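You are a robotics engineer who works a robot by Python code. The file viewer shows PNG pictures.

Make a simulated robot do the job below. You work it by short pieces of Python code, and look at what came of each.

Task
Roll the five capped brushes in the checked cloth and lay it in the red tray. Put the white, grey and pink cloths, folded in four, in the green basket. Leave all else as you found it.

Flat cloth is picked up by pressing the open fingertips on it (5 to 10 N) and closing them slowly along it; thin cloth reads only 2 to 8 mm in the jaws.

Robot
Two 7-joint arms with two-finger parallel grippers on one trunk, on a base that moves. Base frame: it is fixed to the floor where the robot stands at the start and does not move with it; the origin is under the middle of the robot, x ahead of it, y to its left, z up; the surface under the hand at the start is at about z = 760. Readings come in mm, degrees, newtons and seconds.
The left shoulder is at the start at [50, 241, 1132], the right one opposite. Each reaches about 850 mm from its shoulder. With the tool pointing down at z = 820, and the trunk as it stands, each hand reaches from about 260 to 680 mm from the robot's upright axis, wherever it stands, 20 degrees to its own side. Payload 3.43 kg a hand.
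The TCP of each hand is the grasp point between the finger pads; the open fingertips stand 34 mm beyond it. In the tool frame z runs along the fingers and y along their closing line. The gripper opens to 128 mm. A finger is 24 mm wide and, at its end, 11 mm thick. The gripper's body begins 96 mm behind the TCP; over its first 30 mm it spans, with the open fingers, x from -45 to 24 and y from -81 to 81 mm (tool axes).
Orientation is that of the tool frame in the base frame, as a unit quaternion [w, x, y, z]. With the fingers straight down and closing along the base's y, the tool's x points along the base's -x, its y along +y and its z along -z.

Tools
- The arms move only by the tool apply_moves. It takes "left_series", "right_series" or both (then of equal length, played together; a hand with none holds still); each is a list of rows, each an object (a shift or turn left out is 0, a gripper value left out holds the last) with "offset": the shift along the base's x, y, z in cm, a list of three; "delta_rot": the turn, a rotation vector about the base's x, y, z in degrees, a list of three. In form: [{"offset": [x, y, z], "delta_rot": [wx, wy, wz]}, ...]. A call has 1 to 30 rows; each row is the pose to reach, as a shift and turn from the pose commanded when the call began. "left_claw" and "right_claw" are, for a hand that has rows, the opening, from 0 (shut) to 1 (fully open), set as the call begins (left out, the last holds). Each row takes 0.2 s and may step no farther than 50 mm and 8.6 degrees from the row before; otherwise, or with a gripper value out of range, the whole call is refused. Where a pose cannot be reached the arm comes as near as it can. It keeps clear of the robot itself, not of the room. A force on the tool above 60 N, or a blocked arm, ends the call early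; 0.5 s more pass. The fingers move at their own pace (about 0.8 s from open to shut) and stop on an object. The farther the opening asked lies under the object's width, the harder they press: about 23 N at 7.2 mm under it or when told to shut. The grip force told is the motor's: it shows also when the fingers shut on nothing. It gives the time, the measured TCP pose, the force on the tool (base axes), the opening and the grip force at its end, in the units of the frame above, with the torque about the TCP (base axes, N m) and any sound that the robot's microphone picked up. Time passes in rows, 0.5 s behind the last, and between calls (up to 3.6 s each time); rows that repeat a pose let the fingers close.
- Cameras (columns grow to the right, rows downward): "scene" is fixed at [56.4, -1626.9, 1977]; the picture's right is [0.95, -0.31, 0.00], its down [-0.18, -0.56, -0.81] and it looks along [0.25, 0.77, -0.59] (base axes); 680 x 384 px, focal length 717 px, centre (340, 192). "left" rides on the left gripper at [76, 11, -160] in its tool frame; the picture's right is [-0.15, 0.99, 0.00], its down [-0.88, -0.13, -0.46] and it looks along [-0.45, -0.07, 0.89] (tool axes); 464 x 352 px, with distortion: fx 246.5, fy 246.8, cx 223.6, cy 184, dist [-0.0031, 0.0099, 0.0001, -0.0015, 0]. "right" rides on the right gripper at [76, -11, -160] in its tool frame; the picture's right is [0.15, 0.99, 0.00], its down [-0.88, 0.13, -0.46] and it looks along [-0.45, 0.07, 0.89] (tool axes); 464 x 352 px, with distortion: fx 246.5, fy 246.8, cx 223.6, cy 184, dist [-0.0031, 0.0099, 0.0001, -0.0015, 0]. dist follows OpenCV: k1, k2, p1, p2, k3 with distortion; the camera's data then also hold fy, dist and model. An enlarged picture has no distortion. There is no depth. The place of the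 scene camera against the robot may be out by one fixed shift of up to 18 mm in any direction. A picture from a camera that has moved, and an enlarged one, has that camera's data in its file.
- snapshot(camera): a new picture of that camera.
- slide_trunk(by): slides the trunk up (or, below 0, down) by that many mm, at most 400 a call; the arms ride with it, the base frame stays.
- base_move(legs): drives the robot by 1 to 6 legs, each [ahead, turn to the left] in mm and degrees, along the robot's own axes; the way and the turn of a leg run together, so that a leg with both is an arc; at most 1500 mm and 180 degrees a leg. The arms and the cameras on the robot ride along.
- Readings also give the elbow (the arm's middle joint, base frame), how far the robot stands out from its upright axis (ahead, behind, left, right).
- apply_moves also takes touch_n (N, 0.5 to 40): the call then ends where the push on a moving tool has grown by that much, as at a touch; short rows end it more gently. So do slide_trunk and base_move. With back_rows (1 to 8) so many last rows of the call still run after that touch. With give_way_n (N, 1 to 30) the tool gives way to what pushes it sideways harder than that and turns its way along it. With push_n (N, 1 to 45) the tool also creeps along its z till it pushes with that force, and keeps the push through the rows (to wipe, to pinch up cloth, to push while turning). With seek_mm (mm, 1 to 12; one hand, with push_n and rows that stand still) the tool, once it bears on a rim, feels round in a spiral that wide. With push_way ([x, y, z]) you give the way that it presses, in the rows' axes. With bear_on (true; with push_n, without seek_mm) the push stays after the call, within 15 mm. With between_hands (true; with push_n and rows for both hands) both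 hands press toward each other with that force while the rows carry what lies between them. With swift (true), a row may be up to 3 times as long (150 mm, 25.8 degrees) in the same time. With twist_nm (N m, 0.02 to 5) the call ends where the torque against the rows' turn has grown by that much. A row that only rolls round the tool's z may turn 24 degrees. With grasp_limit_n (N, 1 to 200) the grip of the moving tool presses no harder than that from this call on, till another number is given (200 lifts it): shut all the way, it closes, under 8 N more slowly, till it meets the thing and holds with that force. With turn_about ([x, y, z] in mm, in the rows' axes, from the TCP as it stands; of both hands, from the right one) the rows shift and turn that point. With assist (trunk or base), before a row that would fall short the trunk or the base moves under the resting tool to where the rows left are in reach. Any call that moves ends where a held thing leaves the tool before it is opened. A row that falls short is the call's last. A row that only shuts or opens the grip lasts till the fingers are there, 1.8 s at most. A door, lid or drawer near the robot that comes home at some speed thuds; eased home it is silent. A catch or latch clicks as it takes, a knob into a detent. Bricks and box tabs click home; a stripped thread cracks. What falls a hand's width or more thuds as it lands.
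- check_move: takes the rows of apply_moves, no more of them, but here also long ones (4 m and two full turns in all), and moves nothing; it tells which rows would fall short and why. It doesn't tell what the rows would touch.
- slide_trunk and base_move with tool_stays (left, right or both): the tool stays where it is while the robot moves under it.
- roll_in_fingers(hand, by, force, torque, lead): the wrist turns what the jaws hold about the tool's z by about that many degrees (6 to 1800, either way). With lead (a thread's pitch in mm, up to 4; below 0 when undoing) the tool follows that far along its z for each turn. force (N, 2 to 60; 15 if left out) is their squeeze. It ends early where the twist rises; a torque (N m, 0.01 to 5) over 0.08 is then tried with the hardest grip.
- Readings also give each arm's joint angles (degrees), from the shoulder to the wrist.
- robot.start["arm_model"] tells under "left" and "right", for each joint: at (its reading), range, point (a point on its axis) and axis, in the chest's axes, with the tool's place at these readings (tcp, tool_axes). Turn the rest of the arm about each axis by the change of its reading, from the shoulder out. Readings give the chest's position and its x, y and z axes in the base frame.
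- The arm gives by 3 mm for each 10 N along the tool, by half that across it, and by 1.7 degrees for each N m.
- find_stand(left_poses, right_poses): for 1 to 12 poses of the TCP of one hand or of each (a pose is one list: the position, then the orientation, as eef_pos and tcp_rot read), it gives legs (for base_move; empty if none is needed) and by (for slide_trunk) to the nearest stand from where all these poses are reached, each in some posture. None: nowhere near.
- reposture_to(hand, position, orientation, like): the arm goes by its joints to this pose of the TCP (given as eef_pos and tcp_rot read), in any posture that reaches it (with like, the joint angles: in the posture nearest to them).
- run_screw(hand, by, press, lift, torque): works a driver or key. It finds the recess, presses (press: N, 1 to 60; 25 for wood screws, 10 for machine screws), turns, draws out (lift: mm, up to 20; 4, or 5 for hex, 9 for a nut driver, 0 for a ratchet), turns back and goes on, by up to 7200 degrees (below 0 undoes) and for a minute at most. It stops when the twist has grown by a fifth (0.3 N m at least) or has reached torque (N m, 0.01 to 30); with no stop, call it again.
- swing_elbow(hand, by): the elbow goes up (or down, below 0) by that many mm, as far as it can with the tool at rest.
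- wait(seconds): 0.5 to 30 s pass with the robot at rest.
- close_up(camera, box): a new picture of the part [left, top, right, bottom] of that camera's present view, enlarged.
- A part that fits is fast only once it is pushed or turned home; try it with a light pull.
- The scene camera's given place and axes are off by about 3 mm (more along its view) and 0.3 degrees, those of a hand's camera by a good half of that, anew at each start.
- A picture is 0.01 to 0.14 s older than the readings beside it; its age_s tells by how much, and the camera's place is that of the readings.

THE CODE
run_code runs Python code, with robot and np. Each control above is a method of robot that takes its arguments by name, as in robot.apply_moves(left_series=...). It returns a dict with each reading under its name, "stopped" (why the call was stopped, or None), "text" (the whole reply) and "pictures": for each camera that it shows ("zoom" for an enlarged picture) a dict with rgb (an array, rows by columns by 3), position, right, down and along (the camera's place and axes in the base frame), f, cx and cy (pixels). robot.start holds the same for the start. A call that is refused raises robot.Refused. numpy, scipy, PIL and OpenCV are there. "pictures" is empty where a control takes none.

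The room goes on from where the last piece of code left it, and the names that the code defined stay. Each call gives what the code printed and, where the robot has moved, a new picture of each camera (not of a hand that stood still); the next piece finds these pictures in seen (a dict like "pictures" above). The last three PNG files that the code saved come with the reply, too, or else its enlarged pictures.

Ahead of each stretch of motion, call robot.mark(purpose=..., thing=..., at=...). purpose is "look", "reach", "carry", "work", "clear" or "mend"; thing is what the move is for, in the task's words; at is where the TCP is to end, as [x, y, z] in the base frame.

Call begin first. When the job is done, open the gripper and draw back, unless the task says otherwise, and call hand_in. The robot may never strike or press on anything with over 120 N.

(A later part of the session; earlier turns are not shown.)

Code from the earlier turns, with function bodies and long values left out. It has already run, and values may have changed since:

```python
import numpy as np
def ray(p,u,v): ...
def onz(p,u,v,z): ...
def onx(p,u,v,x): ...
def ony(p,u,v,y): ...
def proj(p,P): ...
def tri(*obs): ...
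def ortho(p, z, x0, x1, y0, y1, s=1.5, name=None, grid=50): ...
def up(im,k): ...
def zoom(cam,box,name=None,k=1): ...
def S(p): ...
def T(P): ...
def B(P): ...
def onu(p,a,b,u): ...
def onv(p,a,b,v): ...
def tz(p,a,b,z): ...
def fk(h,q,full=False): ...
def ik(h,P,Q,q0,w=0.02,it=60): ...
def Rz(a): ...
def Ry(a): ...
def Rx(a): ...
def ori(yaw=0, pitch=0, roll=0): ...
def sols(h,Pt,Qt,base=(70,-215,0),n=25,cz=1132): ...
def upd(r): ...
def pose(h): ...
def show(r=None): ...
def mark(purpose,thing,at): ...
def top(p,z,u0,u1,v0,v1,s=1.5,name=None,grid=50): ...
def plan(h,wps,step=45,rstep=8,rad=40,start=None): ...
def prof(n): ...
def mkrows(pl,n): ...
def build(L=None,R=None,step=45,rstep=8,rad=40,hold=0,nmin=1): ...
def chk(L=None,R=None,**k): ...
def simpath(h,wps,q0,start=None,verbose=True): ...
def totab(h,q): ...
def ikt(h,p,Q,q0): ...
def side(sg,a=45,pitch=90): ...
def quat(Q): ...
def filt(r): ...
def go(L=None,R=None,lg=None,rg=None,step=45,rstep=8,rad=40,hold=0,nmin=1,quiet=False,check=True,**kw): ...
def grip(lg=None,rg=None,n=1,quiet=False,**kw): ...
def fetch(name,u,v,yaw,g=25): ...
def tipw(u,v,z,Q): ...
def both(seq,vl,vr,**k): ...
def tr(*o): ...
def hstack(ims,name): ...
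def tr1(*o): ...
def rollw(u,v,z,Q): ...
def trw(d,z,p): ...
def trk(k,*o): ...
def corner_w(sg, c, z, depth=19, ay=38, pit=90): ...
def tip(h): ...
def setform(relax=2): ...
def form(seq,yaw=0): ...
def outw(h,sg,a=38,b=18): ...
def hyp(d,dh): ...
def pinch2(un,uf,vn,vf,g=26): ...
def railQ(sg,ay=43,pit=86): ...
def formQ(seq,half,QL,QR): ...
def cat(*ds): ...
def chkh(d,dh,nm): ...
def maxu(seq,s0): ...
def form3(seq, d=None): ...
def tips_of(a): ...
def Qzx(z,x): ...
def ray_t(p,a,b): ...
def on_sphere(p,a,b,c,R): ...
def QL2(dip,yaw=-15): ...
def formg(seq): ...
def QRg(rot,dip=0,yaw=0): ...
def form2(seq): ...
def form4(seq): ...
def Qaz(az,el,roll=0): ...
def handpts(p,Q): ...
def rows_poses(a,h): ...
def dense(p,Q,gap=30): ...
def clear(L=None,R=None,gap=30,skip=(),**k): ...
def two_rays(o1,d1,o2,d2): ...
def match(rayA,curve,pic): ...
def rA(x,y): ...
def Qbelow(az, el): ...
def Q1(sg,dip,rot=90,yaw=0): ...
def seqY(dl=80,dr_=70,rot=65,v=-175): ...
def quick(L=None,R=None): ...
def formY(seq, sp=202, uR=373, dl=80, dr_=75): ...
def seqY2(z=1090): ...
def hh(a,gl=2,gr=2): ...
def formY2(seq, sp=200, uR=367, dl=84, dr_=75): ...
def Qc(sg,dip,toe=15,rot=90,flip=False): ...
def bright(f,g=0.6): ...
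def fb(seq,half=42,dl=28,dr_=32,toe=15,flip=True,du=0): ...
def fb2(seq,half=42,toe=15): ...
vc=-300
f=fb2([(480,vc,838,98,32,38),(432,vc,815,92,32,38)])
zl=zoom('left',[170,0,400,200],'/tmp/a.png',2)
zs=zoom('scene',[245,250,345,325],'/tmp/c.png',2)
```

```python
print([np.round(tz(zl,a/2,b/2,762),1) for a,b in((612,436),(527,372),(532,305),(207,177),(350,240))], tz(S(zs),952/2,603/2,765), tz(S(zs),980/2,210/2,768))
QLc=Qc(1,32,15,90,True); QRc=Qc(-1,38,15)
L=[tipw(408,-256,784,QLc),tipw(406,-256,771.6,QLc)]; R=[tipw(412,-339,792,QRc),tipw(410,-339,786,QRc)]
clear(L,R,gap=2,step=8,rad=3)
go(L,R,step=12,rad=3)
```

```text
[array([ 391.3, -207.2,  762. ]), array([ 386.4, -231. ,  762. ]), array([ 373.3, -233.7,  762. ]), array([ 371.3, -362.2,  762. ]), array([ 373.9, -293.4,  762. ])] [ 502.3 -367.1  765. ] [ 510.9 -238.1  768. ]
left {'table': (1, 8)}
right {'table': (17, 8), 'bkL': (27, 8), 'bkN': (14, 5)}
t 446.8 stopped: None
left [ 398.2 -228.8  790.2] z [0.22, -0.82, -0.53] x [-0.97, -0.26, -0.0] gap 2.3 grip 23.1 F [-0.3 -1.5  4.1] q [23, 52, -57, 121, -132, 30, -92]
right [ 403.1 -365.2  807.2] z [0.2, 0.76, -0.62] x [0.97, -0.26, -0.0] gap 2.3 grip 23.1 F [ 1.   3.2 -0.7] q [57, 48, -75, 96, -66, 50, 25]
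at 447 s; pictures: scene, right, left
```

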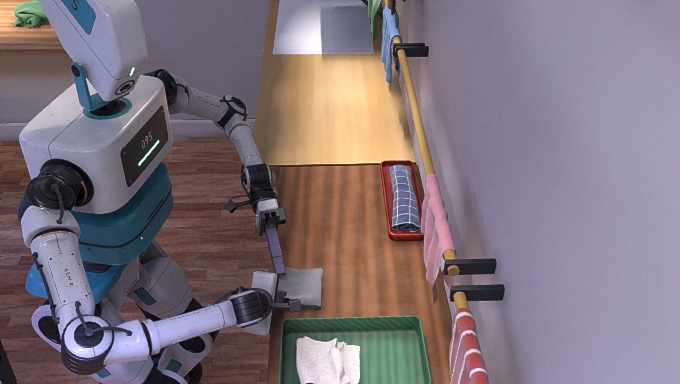

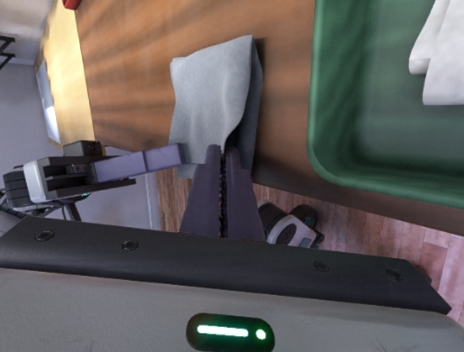

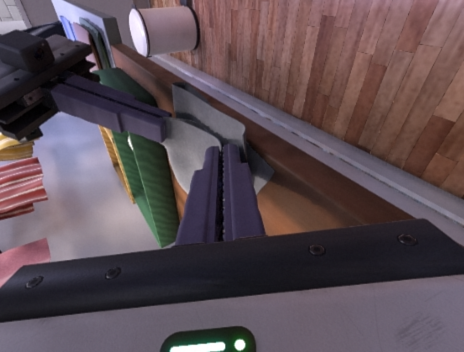

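```python
tl,tR=tip('left'),tip('right')
go([tipw(tl[0]-13,tl[1],tl[2]-0.5,QLc)],[tipw(tR[0]-12,tR[1],tR[2],QRc)],step=6)
zl=zoom('left',[150,60,300,215],'/tmp/a.png',2); bright('/tmp/a.png')
```

```text
t 448.1 stopped: None
left [ 386.  -229.   790.2] z [0.22, -0.82, -0.53] x [-0.97, -0.26, -0.0] gap 2.3 grip 23.1 F [ 1.2 -1.1  3.9] q [21, 52, -56, 123, -134, 31, -91]
right [ 390.8 -365.4  806.4] z [0.21, 0.76, -0.61] x [0.96, -0.26, 0.0] gap 2.3 grip 23.7 F [1.2 3.8 0.2] q [55, 50, -75, 98, -67, 48, 25]
at 448 s; pictures: scene, right, left, a.png
```

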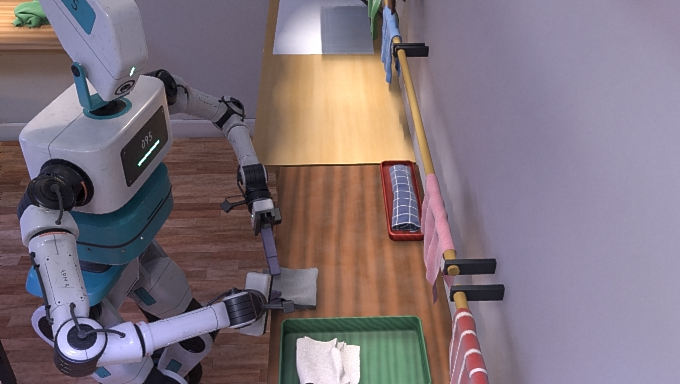

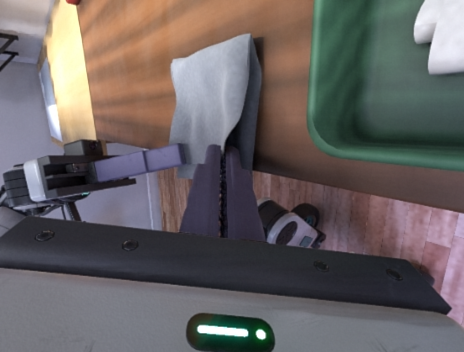

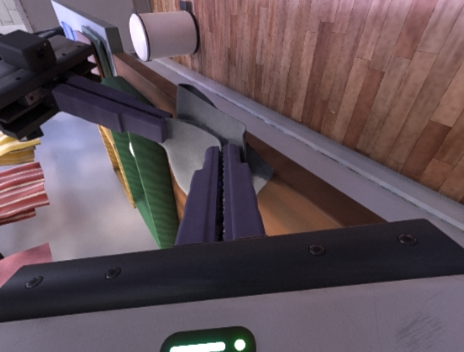

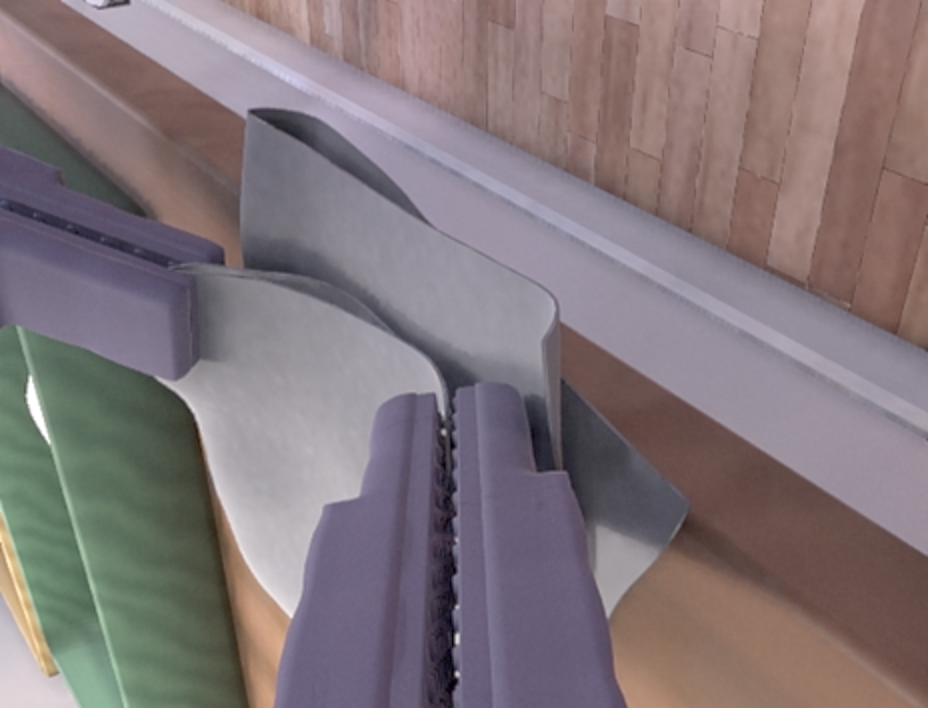

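```python
for nm,(a,b),zz in(('low corner',(688,505),762),('low edge',(563,380),762),('2nd edge',(555,300),764),('2nd corner',(543,345),772),('mid',(430,226),762),('fold end',(247,110),764)):
    print(nm,np.round(tz(zl,a/2,b/2,zz),1),np.round(tz(zl,a/2,b/2,zz-5),1))
zs=zoom('scene',[245,250,345,325],'/tmp/c.png',2); bright('/tmp/c.png')
zr=zoom('right',[150,20,300,200],'/tmp/b.png',2); bright('/tmp/b.png')
```

```text
low corner [ 378.5 -207.1  762. ] [ 383.4 -211.8  757. ]
low edge [ 372.3 -238.7  762. ] [ 376.9 -244.9  757. ]
2nd edge [ 357.6 -239.4  764. ] [ 361.6 -245.7  759. ]
2nd corner [ 359.5 -231.5  772. ] [ 364. -238.  767.]
mid [ 360.1 -279.7  762. ] [ 364.1 -287.9  757. ]
fold end [ 358.4 -353.3  764. ] [ 362.5 -365.3  759. ]
at 448 s; pictures: c.png, b.png
```

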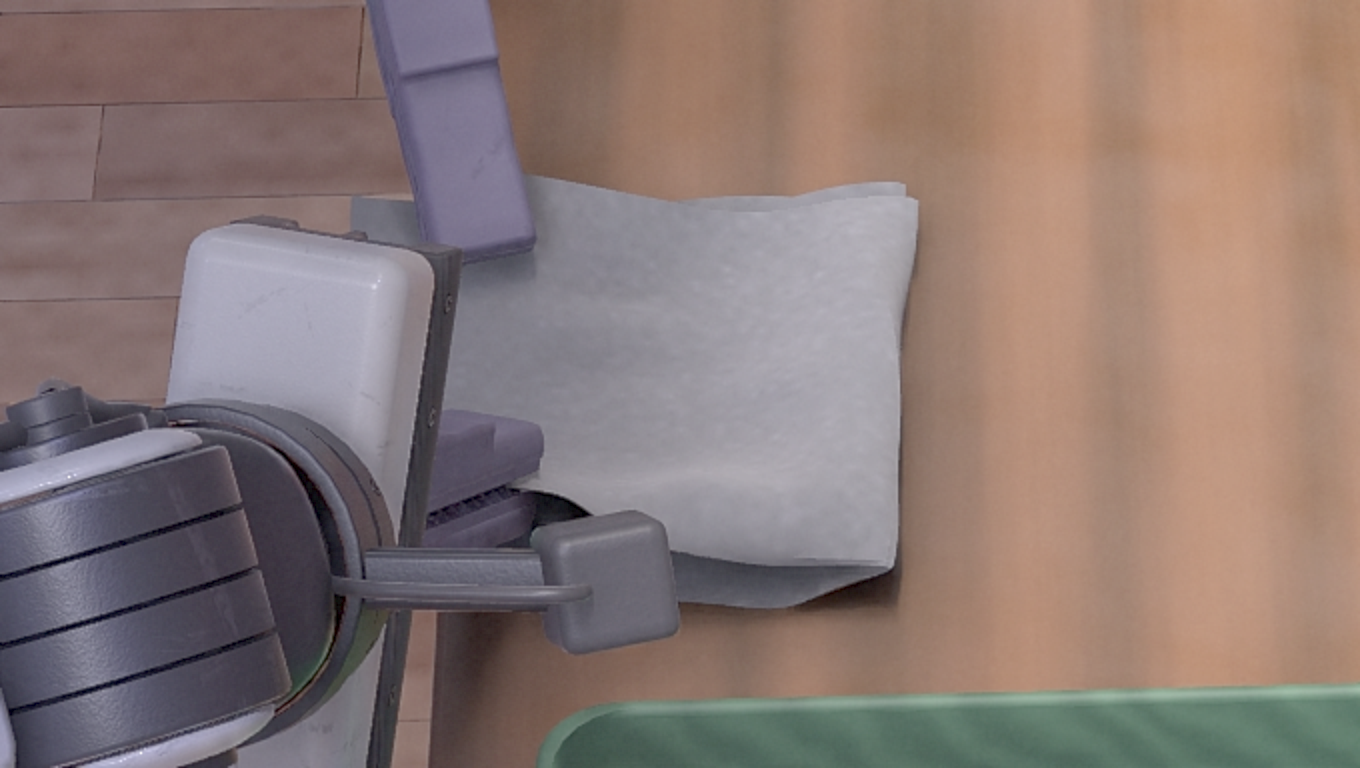

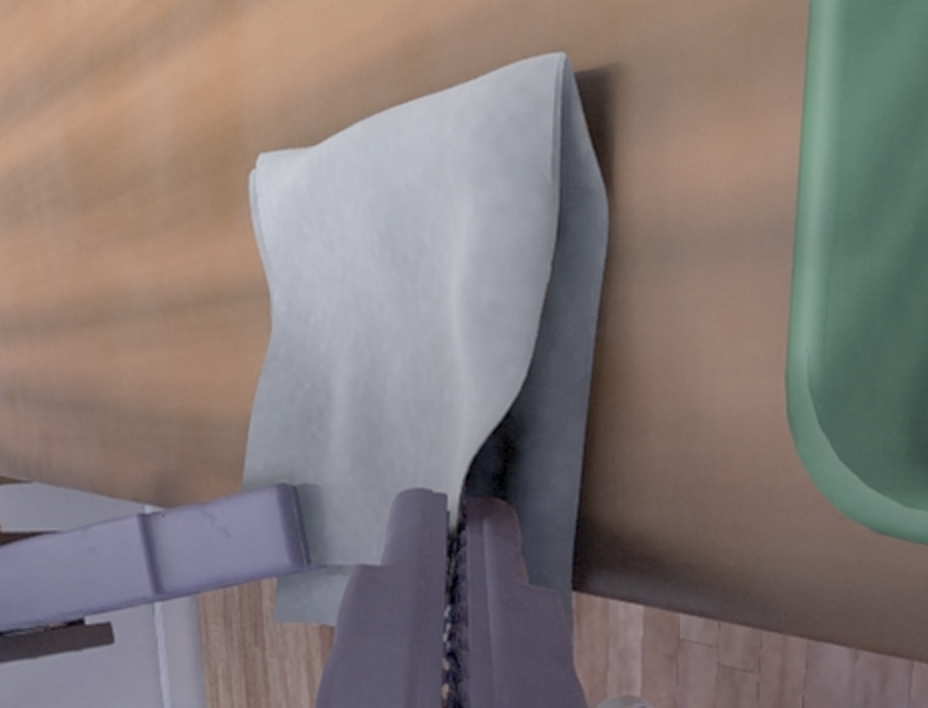

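```python
L=[tipw(392,-256,779,QLc),tipw(376,-255,782,QLc)]; R=[tipw(394,-339,787,QRc),tipw(379,-339,786,QRc)]
mark('work','grey cloth',R[-1][0]); go(L,R,step=10,rad=3,quiet=True)
L=[tipw(368,-222,792,QLc),tipw(364,-196,792,QLc)]; R=[tipw(372,-368,801,QRc),tipw(366,-392,801,QRc)]
mark('clear','grey cloth',R[-1][0]); grip(13,13,n=2,quiet=True)
go(L,R,step=16,rad=8)
zl=zoom('left',[190,50,350,215],'/tmp/a.png',2); bright('/tmp/a.png')
zs=zoom('scene',[245,250,345,325],'/tmp/c.png',2); bright('/tmp/c.png')
zr=zoom('right',[150,10,310,200],'/tmp/b.png',2); bright('/tmp/b.png')
```

```text
t 451.6 stopped: None
left [ 356.4 -168.8  810.7] z [0.21, -0.82, -0.53] x [-0.97, -0.25, 0.0] gap 13.3 grip 0.0 F [ 0.8 -1.1 -0.3] q [15, 68, -53, 133, -132, 23, -90]
right [ 358.5 -417.9  822.6] z [0.2, 0.76, -0.62] x [0.97, -0.26, 0.01] gap 13.3 grip 0.1 F [ 0.4  4.1 -0.5] q [54, 60, -72, 102, -61, 53, 19]
at 452 s; pictures: scene, right, left, a.png, c.png, b.png
```

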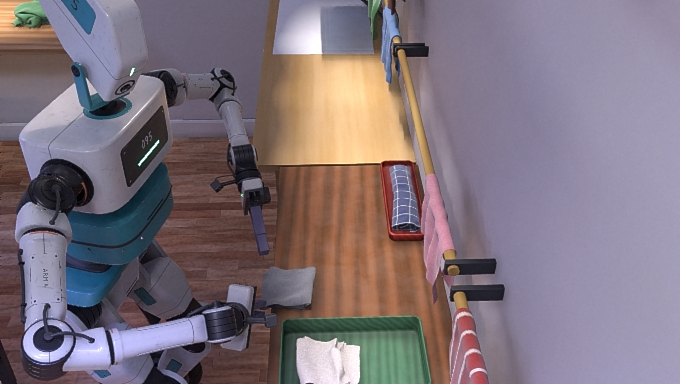

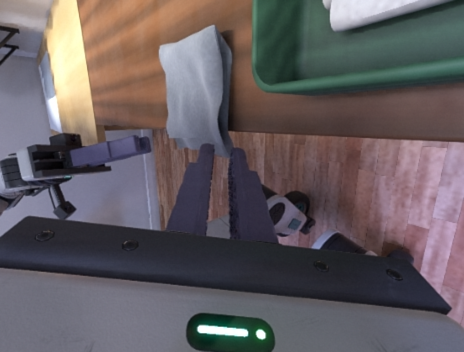

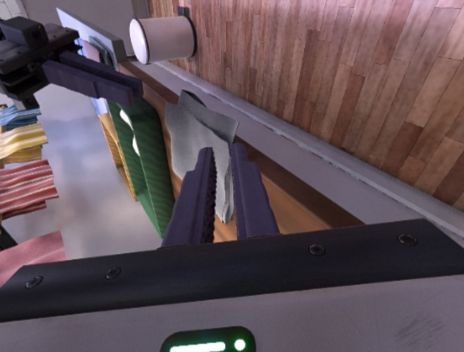

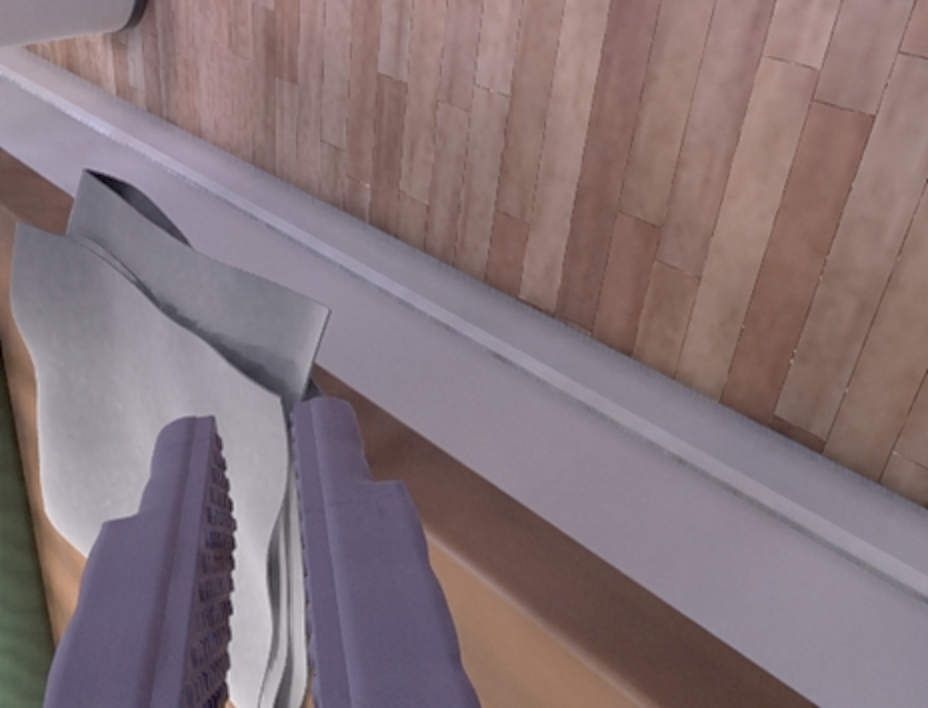

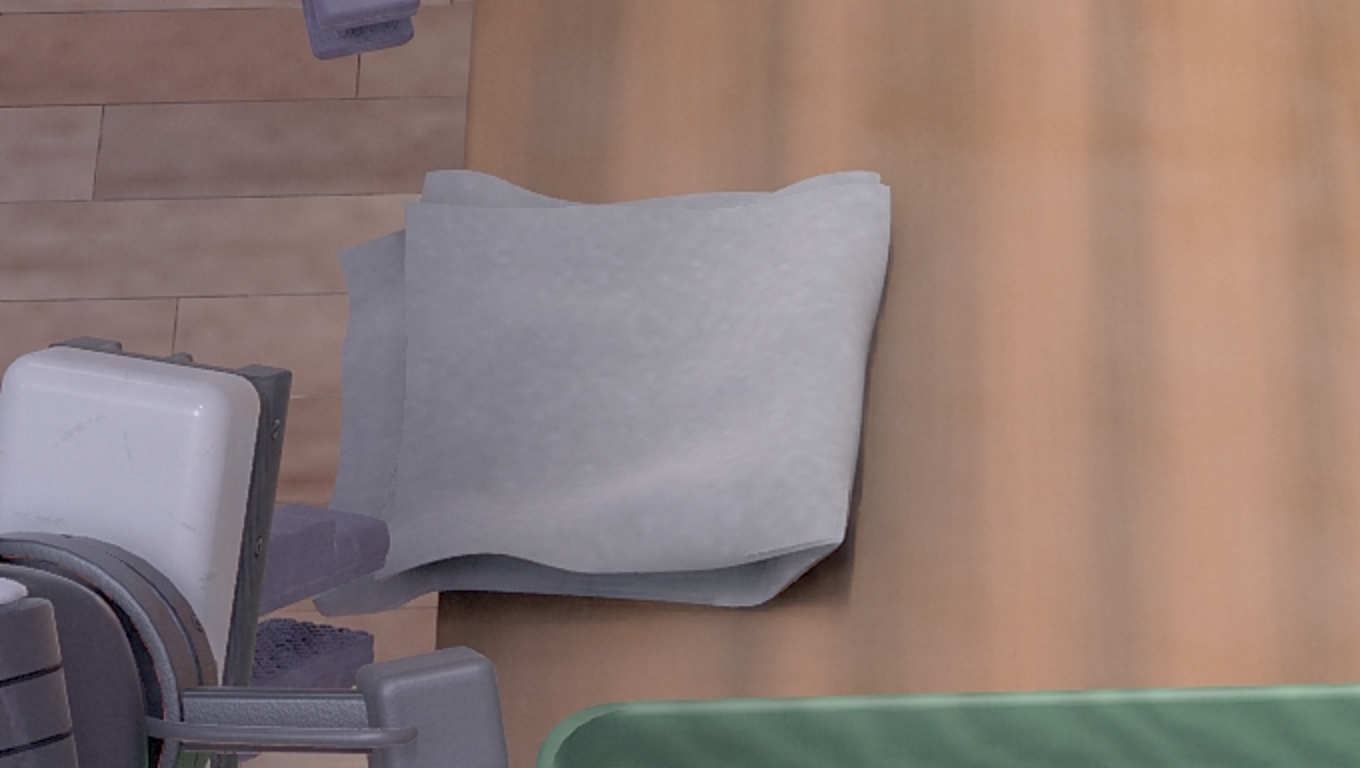

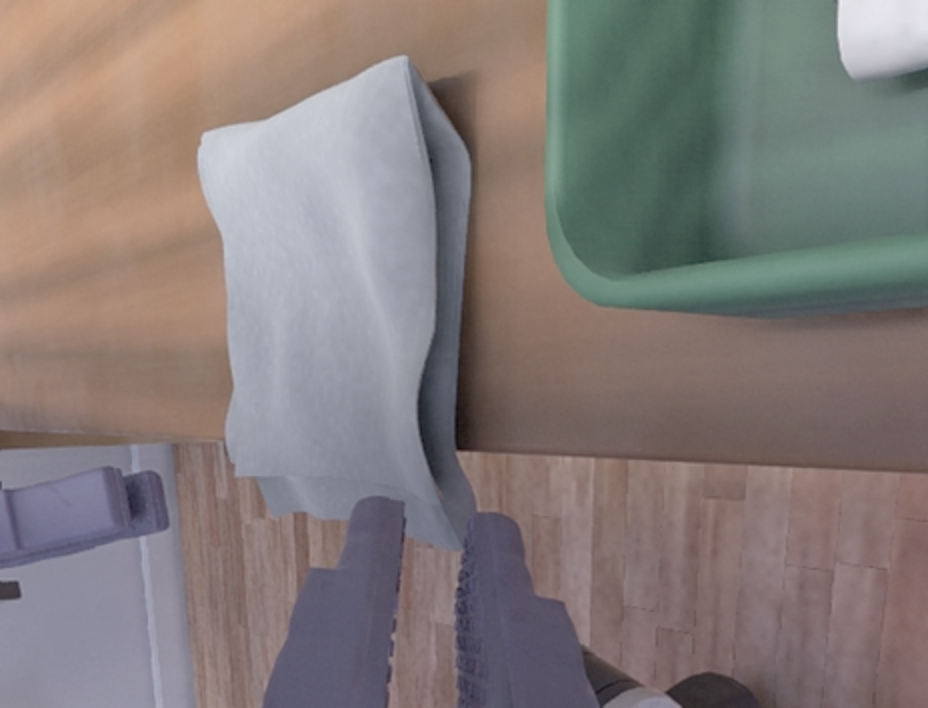

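```python
print('top corner',tr((S(zs),406,203),(zl,281,399)),tr((zr,237,475),(zl,281,399)))
print('2nd corner',tr((S(zs),338,254),(zl,330,311)))
print('lowest corner',tz(S(zs),427/2,172/2,761))
print('top fold end',tr((S(zs),378,580),(zl,17,224)))
print('low fold end',tr((S(zs),322,610),(zl,88,170)))
print('2nd fold L',tz(S(zs),888/2,190/2,770),'R',tr((S(zs),843,543),(zr,406,56)))
print('low side',tz(S(zs),755/2,606/2,763),tz(S(zs),440/2,592/2,763))
print('low loop',[np.round(onv(zl,165/2,212/2,v),1) for v in(-340,-325,-310)])
```

```text
top corner (array([ 371.6, -228.4,  766.1]), [0.4, 0.4]) (array([ 371.7, -226.2,  767.9]), [1.1, 1.1])
2nd corner (array([ 354.4, -230.2,  751.5]), [0.4, 0.4])
lowest corner [ 375.4 -212.   761. ]
top fold end (array([ 372.1, -363.6,  773.7]), [0.5, 0.5])
low fold end (array([ 356.9, -352.4,  752.9]), [0.0, 0.0])
2nd fold L [ 488.7 -232.4  770. ] R (array([ 476.6, -363.7,  785.7]), [3.1, 3.1])
low side [ 457.2 -364.5  763. ] [ 384.9 -357.6  763. ]
low loop [array([ 369.9, -340. ,  734.2]), array([ 363.5, -325. ,  742.1]), array([ 357.2, -310. ,  750. ])]
at 452 s; pictures: none, as the robot has not moved
```

```python
QLc=Qc(1,32,12,90,True); QRc=Qc(-1,32,12)
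L=[tipw(364,-200,760,QLc),tipw(373,-267,758,QLc)]; R=[tipw(366,-392,760,QRc),tipw(374,-323,757,QRc)]
clear(L,None,gap=46,step=8,rad=8); clear(None,R,gap=56,step=8,rad=8); a=build(L,R,step=18,rad=8); print(hh(a,46,56))
```

```text
left {'table': (0, 12)}
right {'table': (3, 16), 'bkL': (40, 16), 'bkN': (25, 16)}
[149, 149, 142, 112, 82, 51, 27, 14]
at 452 s; pictures: none, as the robot has not moved
```

```python
QLc=Qc(1,33,16,90,True); QRc=Qc(-1,32,12)
L=[tipw(362,-200,760,QLc),tipw(373,-267,758,QLc)]; R=[tipw(366,-392,759,QRc),tipw(373,-323,757,QRc)]
clear(L,None,gap=46,step=8,rad=8); clear(None,R,gap=56,step=8,rad=8)
mark('reach','grey cloth',L[-1][0])
go(L,R,lg=46,rg=56,step=16,rad=8)
zl=zoom('left',[160,80,310,225],'/tmp/a.png',2); bright('/tmp/a.png')
zr=zoom('right',[160,80,310,215],'/tmp/b.png',2); bright('/tmp/b.png')
```

```text
left {'table': (5, 14)}
right {'table': (4, 16), 'bkL': (41, 16), 'bkN': (24, 7)}
t 453.7 stopped: None
left [ 365.3 -239.1  775.7] z [0.23, -0.81, -0.54] x [-0.96, -0.28, -0.0] gap 46.4 grip 0.0 F [ 0.1 -1.1  1.6] q [15, 48, -54, 124, -143, 34, -87]
right [ 367.  -351.5  774.9] z [0.17, 0.83, -0.53] x [0.98, -0.21, -0.01] gap 55.5 grip 0.1 F [1.7 0.4 1.2] q [48, 50, -75, 96, -59, 47, 11]
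at 454 s; pictures: scene, right, left, a.png, b.png
```

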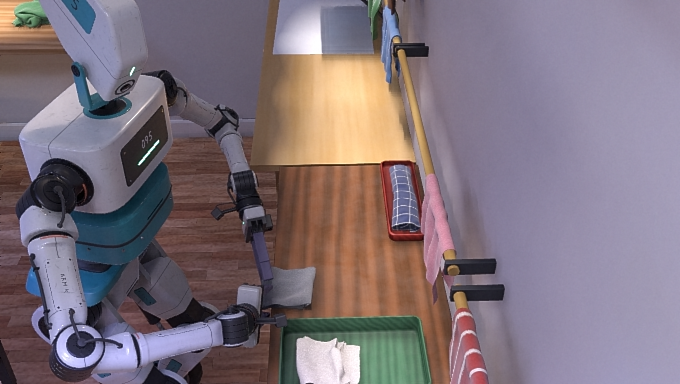

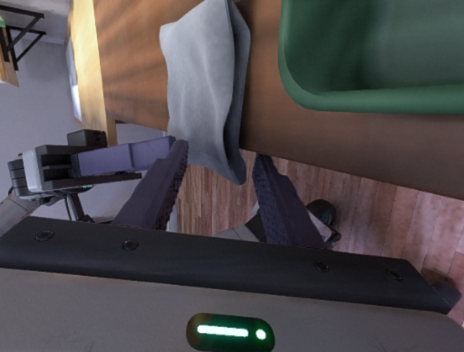

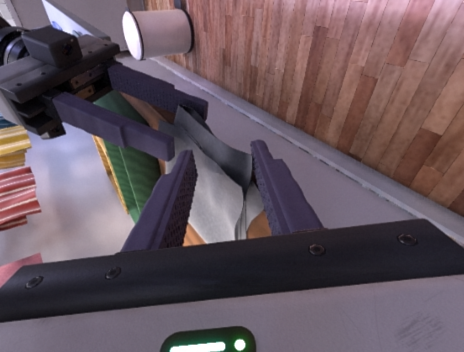

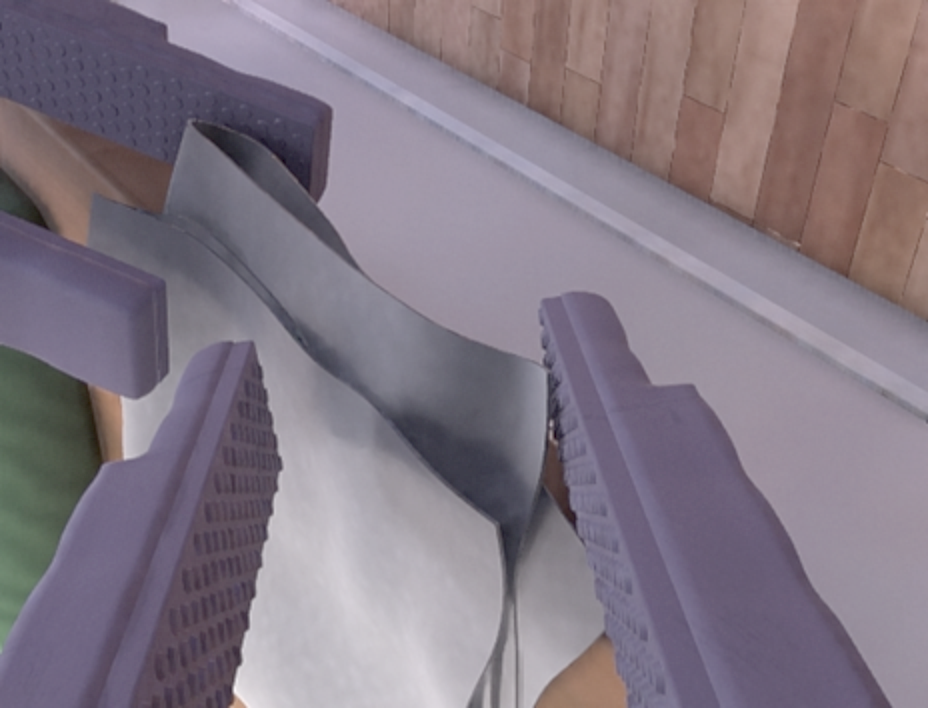

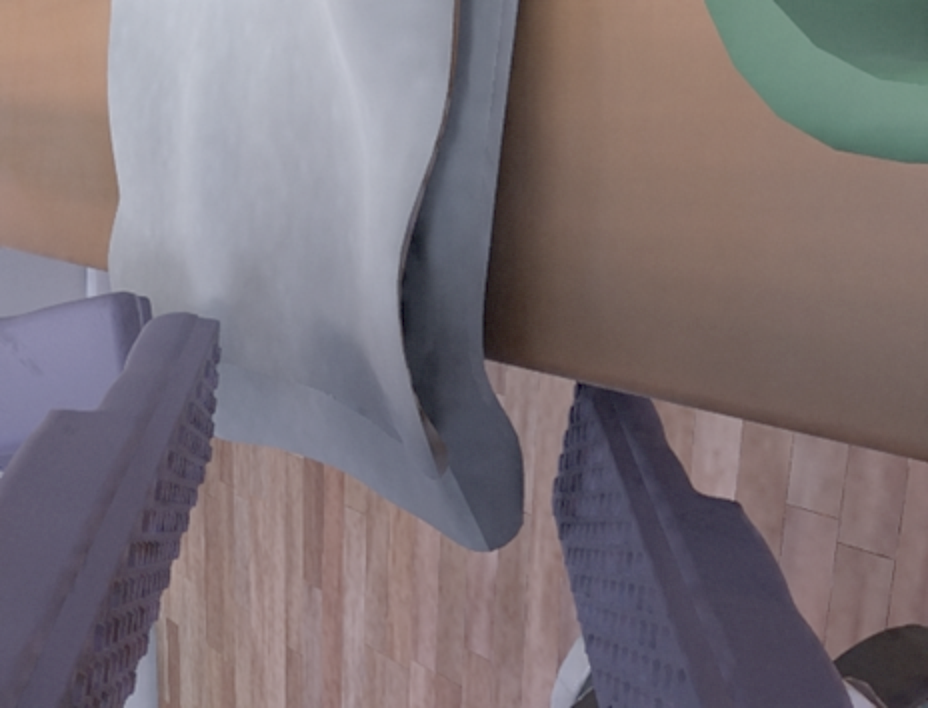

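```python
QL24=Qc(1,24,16,90,True)
L=[tipw(373,-264,772,QL24),tipw(372,-264,786,QL24),tipw(373,-264,795,QL24),tipw(386,-264,795,QL24)]
R=[tipw(372,-323,770,QRc),tipw(369,-323,786,QRc),tipw(371,-323,798,QRc),tipw(384,-323,798,QRc)]
clear(L,None,gap=46,step=4,rad=2); clear(None,R,gap=56,step=4,rad=2); a=build(L,R,step=8,rad=2,rstep=4); print(hh(a,46,56),robot.check_move(**a)['text'][:200])
```

```text
left {'table': (3, 3)}
right {'table': (4, 1), 'bkL': (41, 1), 'bkN': (27, 1)}
[15, 18, 20, 20, 20, 20, 20, 20] every row is in reach
at 454 s; pictures: scene
```

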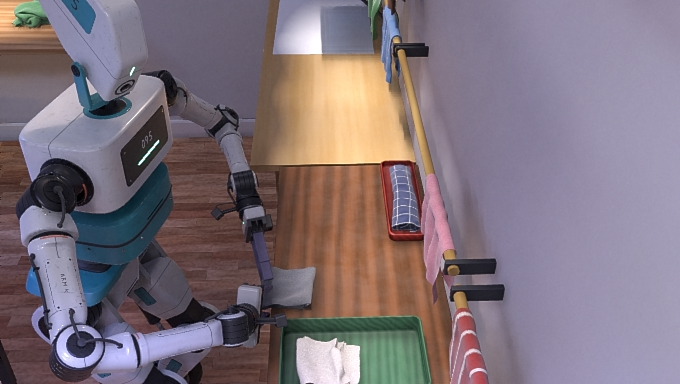

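```python
go(L,R,step=7,rad=2,rstep=4)
zl=zoom('left',[160,80,310,225],'/tmp/a.png',2); bright('/tmp/a.png')
zr=zoom('right',[160,80,310,215],'/tmp/b.png',2); bright('/tmp/b.png')
zs=zoom('scene',[245,250,345,325],'/tmp/c.png',2); bright('/tmp/c.png')
```

```text
t 455.8 stopped: None
left [ 377.6 -234.2  808.7] z [0.25, -0.88, -0.41] x [-0.96, -0.27, 0.0] gap 46.4 grip 0.1 F [ 0.2 -1.1  0.5] q [15, 52, -53, 125, -138, 22, -90]
right [ 378.2 -350.6  815.9] z [0.18, 0.83, -0.53] x [0.98, -0.21, 0.0] gap 55.5 grip 0.0 F [ 1.3  2.8 -0.6] q [53, 51, -74, 98, -59, 49, 16]
at 456 s; pictures: scene, right, left, a.png, b.png, c.png
```

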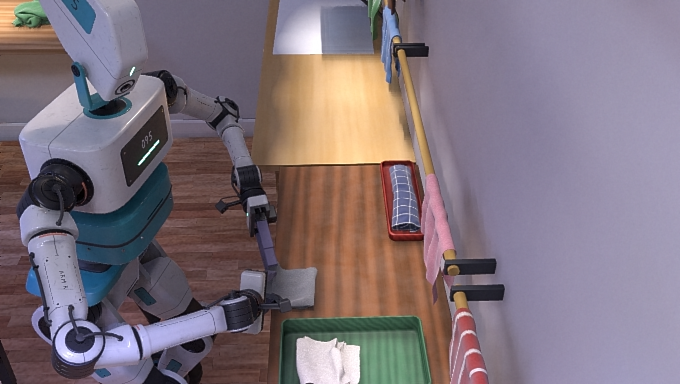

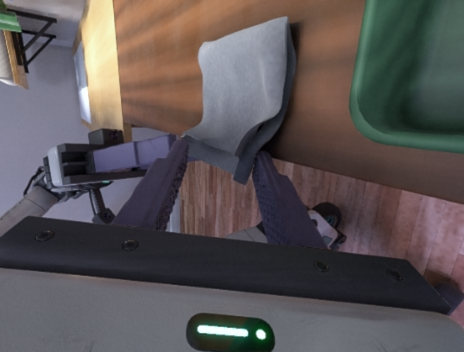

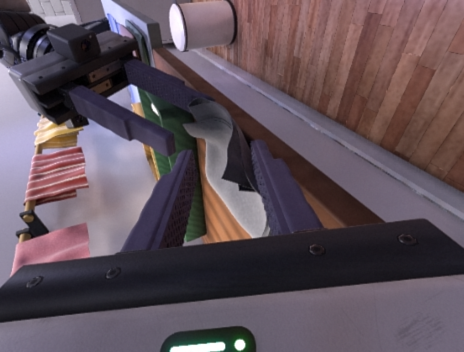

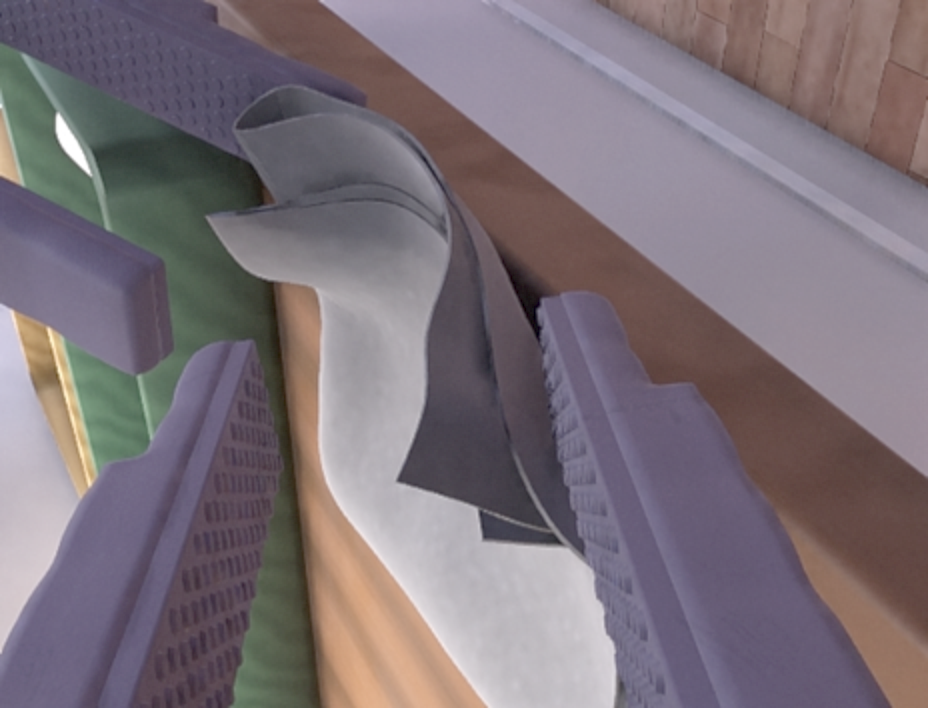

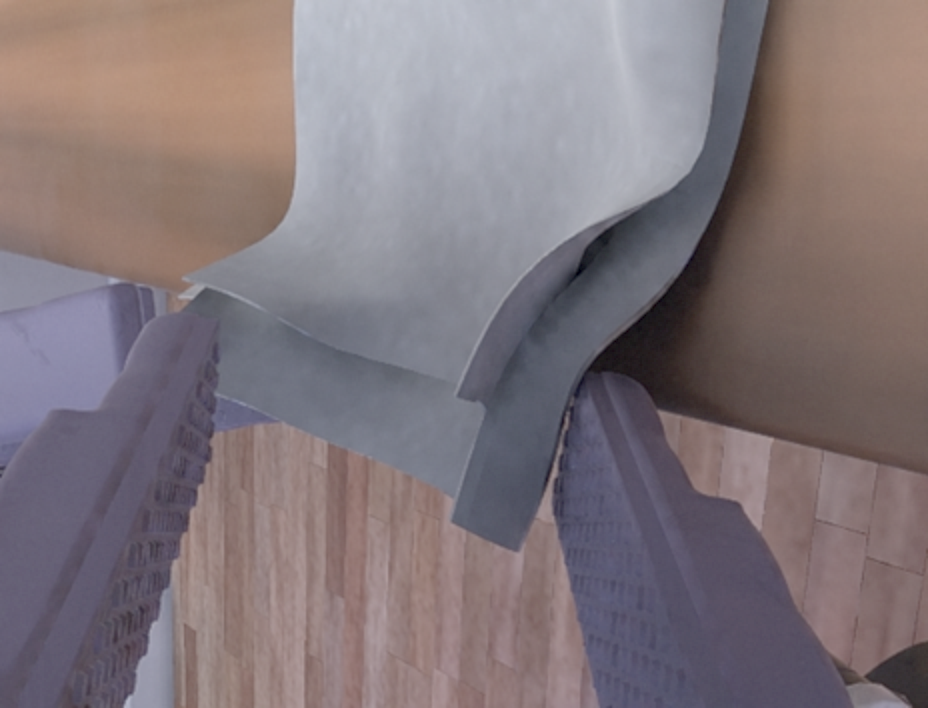

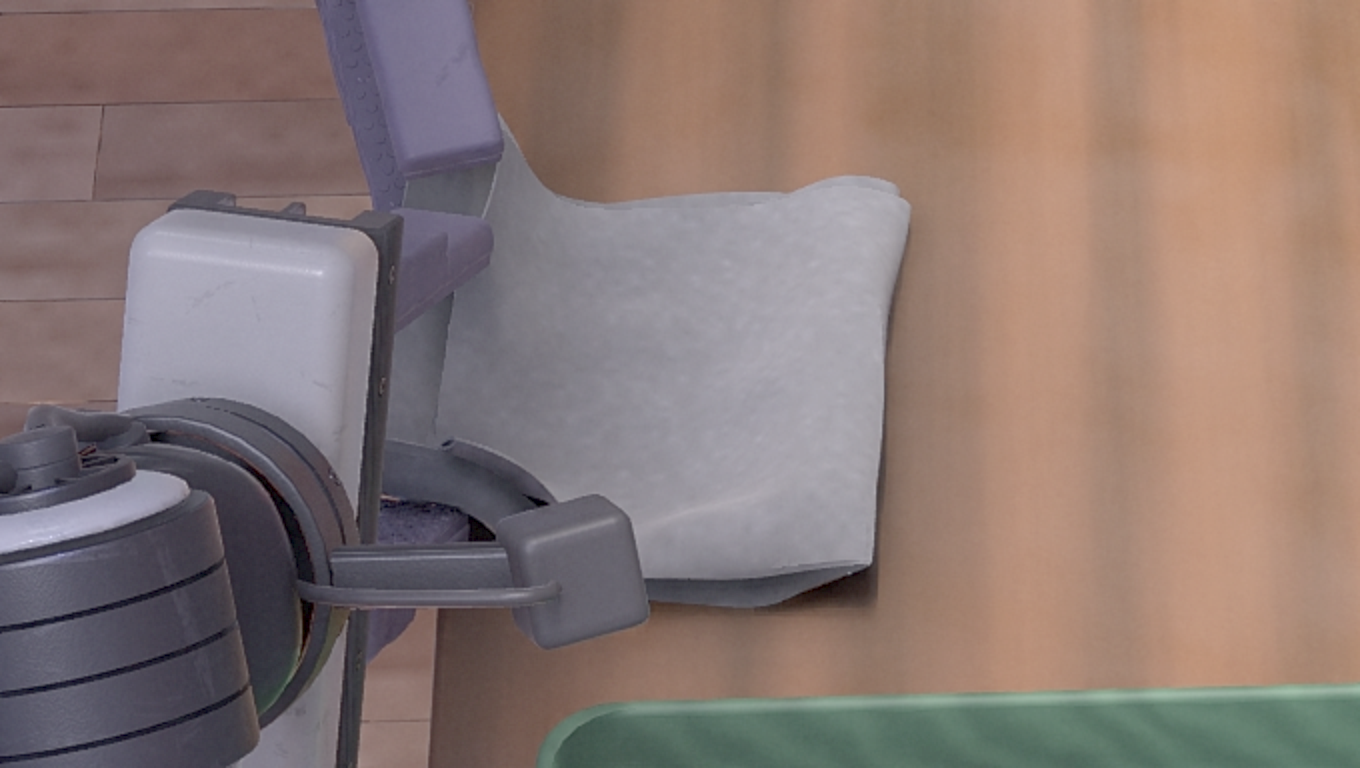

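```python
def rep(nm,h,*o):
    X,e=tr(*o); p,Q=pose(h); print(nm,np.round(X,1),e,'tool',h,np.round((X-p)@Q,1))
rep('top a','left',(zr,185,278),(zl,482,512)); rep('top b','left',(zr,185,278),(zl,482,540)); rep('third','left',(zr,181,296),(zl,482,540)); rep('third b','left',(zr,181,296),(zl,482,512))
rep('top fold','right',(zr,458,396),(zl,208,216)); rep('top fold s','right',(S(zs),445,443),(zl,208,216))
rep('low fold','right',(zr,454,521),(zl,235,128)); rep('low fold2','right',(zr,518,549),(zl,280,88))
p,Q=pose('left')
for nm,(a,b) in(('2nd corner',(400,481)),('low edge',(520,480)),('low edge2',(490,350)),('low corner',(583,560))):
    print(nm,[np.round((onv(zl,a/2,b/2,v)-p)@Q).tolist() for v in(-220,-235,-250,-265)])
```

```text
top a [ 395.9 -235.5  796.1] [3.4, 3.4] tool left [-17.3   8.9  10.8]
top b [ 397.2 -232.9  796.5] [1.4, 1.4] tool left [-19.2   9.4   8.7]
third [ 393.8 -230.7  797.3] [0.4, 0.4] tool left [-16.6   9.9   5.6]
third b [ 392.7 -233.2  796.8] [2.4, 2.4] tool left [-14.8   9.4   7.8]
top fold [ 390.6 -344.   803.9] [1.8, 1.8] tool right [10.7  5.4 14. ]
top fold s [ 389.2 -348.2  802.2] [1.6, 1.6] tool right [10.2  9.2 11.2]
low fold [ 368.9 -335.5  797.6] [1.9, 1.9] tool right [-12.4   8.7  20.5]
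low fold2 [ 363.5 -337.6  786.4] [1.8, 1.8] tool right [-17.2  19.9  23.8]
2nd corner [[7.0, 1.0, -18.0], [-2.0, -1.0, 1.0], [-11.0, -2.0, 21.0], [-21.0, -4.0, 40.0]]
low edge [[0.0, 17.0, -9.0], [-10.0, 17.0, 12.0], [-20.0, 18.0, 32.0], [-30.0, 19.0, 53.0]]
low edge2 [[23.0, 15.0, -17.0], [16.0, 15.0, 3.0], [9.0, 15.0, 22.0], [2.0, 16.0, 42.0]]
low corner [[-20.0, 25.0, 1.0], [-32.0, 27.0, 23.0], [-45.0, 29.0, 45.0], [-58.0, 31.0, 67.0]]
at 456 s; pictures: none, as the robot has not moved
```

```python
def curve3(pa,A,pb,Bp,n=40):
    def dn(P): 
        P=np.array(P,float); s=np.r_[0,np.cumsum(np.linalg.norm(np.diff(P,axis=0),axis=1))]; t=np.linspace(0,s[-1],n); return np.c_[np.interp(t,s,P[:,0]),np.interp(t,s,P[:,1])]
    out=[]; RB=[ray_t(pb,x/2,y/2) for x,y in dn(Bp)]
    for x,y in A:
        o,d=ray_t(pa,x/2,y/2); c=[two_rays(o,d,o2,d2) for o2,d2 in RB]; k=int(np.argmin([e for _,e in c])); out.append(c[k])
    return out
pL,QL_=pose('left'); pR,QR_=pose('right')
for X,e in curve3(zr,[(185,278),(230,293),(270,313),(330,345),(400,368),(455,385)],S(zs),[(500,120),(497,160),(487,215),(455,290),(447,330),(437,430)],120):
    print(np.round(X,1),round(e,1),'L',np.round((X-pL)@QL_),'R',np.round((X-pR)@QR_))
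zs2=zoom('scene',[255,255,300,300],'/tmp/c.png',2); bright('/tmp/c.png')
```

```text
[ 397.3 -235.8  798.8] 2.3 L [-18.   6.  10.] R [ -5. -47. 108.]
[ 394.9 -234.2  787.8] 0.0 L [-17.  17.  13.] R [ -8. -38. 114.]
[ 393.7 -259.4  791.1] 0.0 L [-9.  4. 33.] R [ -4. -28.  91.]
[ 388.4 -269.4  782.9] 0.0 L [-1.  8. 44.] R [ -7. -15.  87.]
[ 383.8 -273.9  769.2] 0.1 L [ 5. 20. 53.] R [-11.  -1.  89.]
[ 382.7 -289.2  766.3] 0.2 L [10. 16. 67.] R [-9. 10. 78.]
at 456 s; pictures: c.png
```

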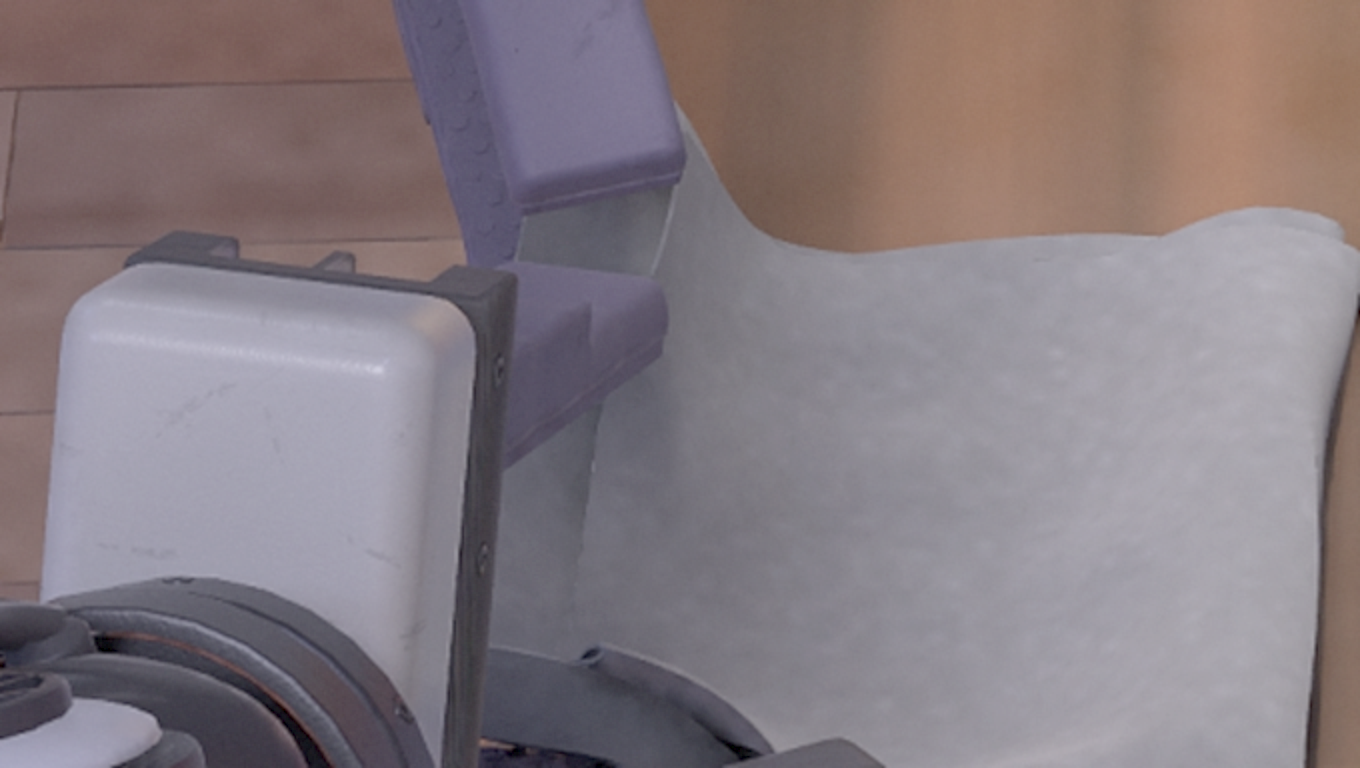

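```python
def about(h,piv,Qn,shift=(0,0,0)):
    p,Q=pose(h); P=p+Q@np.array(piv,float)+np.array(shift,float); return (P-Qn@np.array(piv,float),Qn)
QLn=Qc(1,24,8,120,True); QRn=Qc(-1,30,8,115)
L=[about('left',(-12,23,34),QLn,(0,0,0))]; R=[about('right',(12,28,34),QRn,(0,0,0))]
clear(L,None,gap=46,rstep=3); clear(None,R,gap=56,rstep=3); a=build(L,R,rstep=5); print(hh(a,46,56),robot.check_move(**a)['text'][:200])
print(L[0][0]+34*QLn[:,2],R[0][0]+34*QRn[:,2])
```

```text
left {'table': (3, 6)}
right {'table': (4, 2), 'bkL': (26, 10), 'bkN': (10, 10)}
[20, 21, 22, 23, 24, 25, 25, 26] every row is in reach
[ 396.3 -262.6  797.2] [ 394.3 -323.9  800.3]
at 456 s; pictures: scene
```

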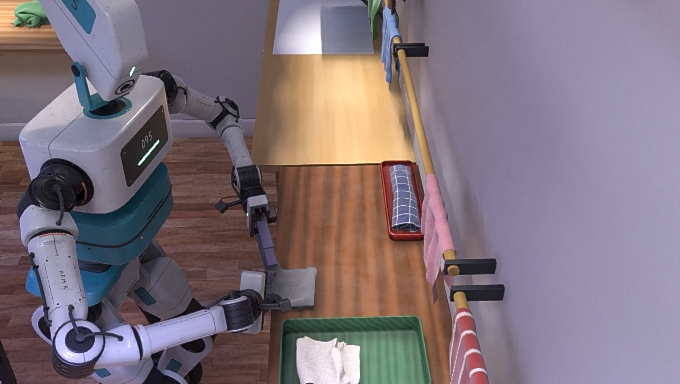

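```python
L=[about('left',(-12,23,34),QLn,(0,0,1))]; R=[about('right',(12,28,34),QRn,(0,0,2))]
go(L,R,rstep=6)
zl=zoom('left',[160,80,310,225],'/tmp/a.png',2); bright('/tmp/a.png')
zr=zoom('right',[160,80,310,215],'/tmp/b.png',2); bright('/tmp/b.png')
zs=zoom('scene',[255,250,310,305],'/tmp/c.png',2); bright('/tmp/c.png')
```

```text
t 457.7 stopped: None
left [ 399.2 -231.4  813. ] z [-0.09, -0.91, -0.41] x [-0.86, -0.14, 0.5] gap 46.4 grip 0.0 F [-0.2 -1.3  1.3] q [37, 54, -64, 108, -65, 32, -125]
right [ 397.9 -353.7  819.9] z [-0.1, 0.86, -0.5] x [0.9, -0.14, -0.42] gap 55.5 grip 0.1 F [ 0.7  3.4 -3.1] q [60, 38, -76, 75, -50, 72, 27]
at 458 s; pictures: scene, right, left, a.png, b.png, c.png
```

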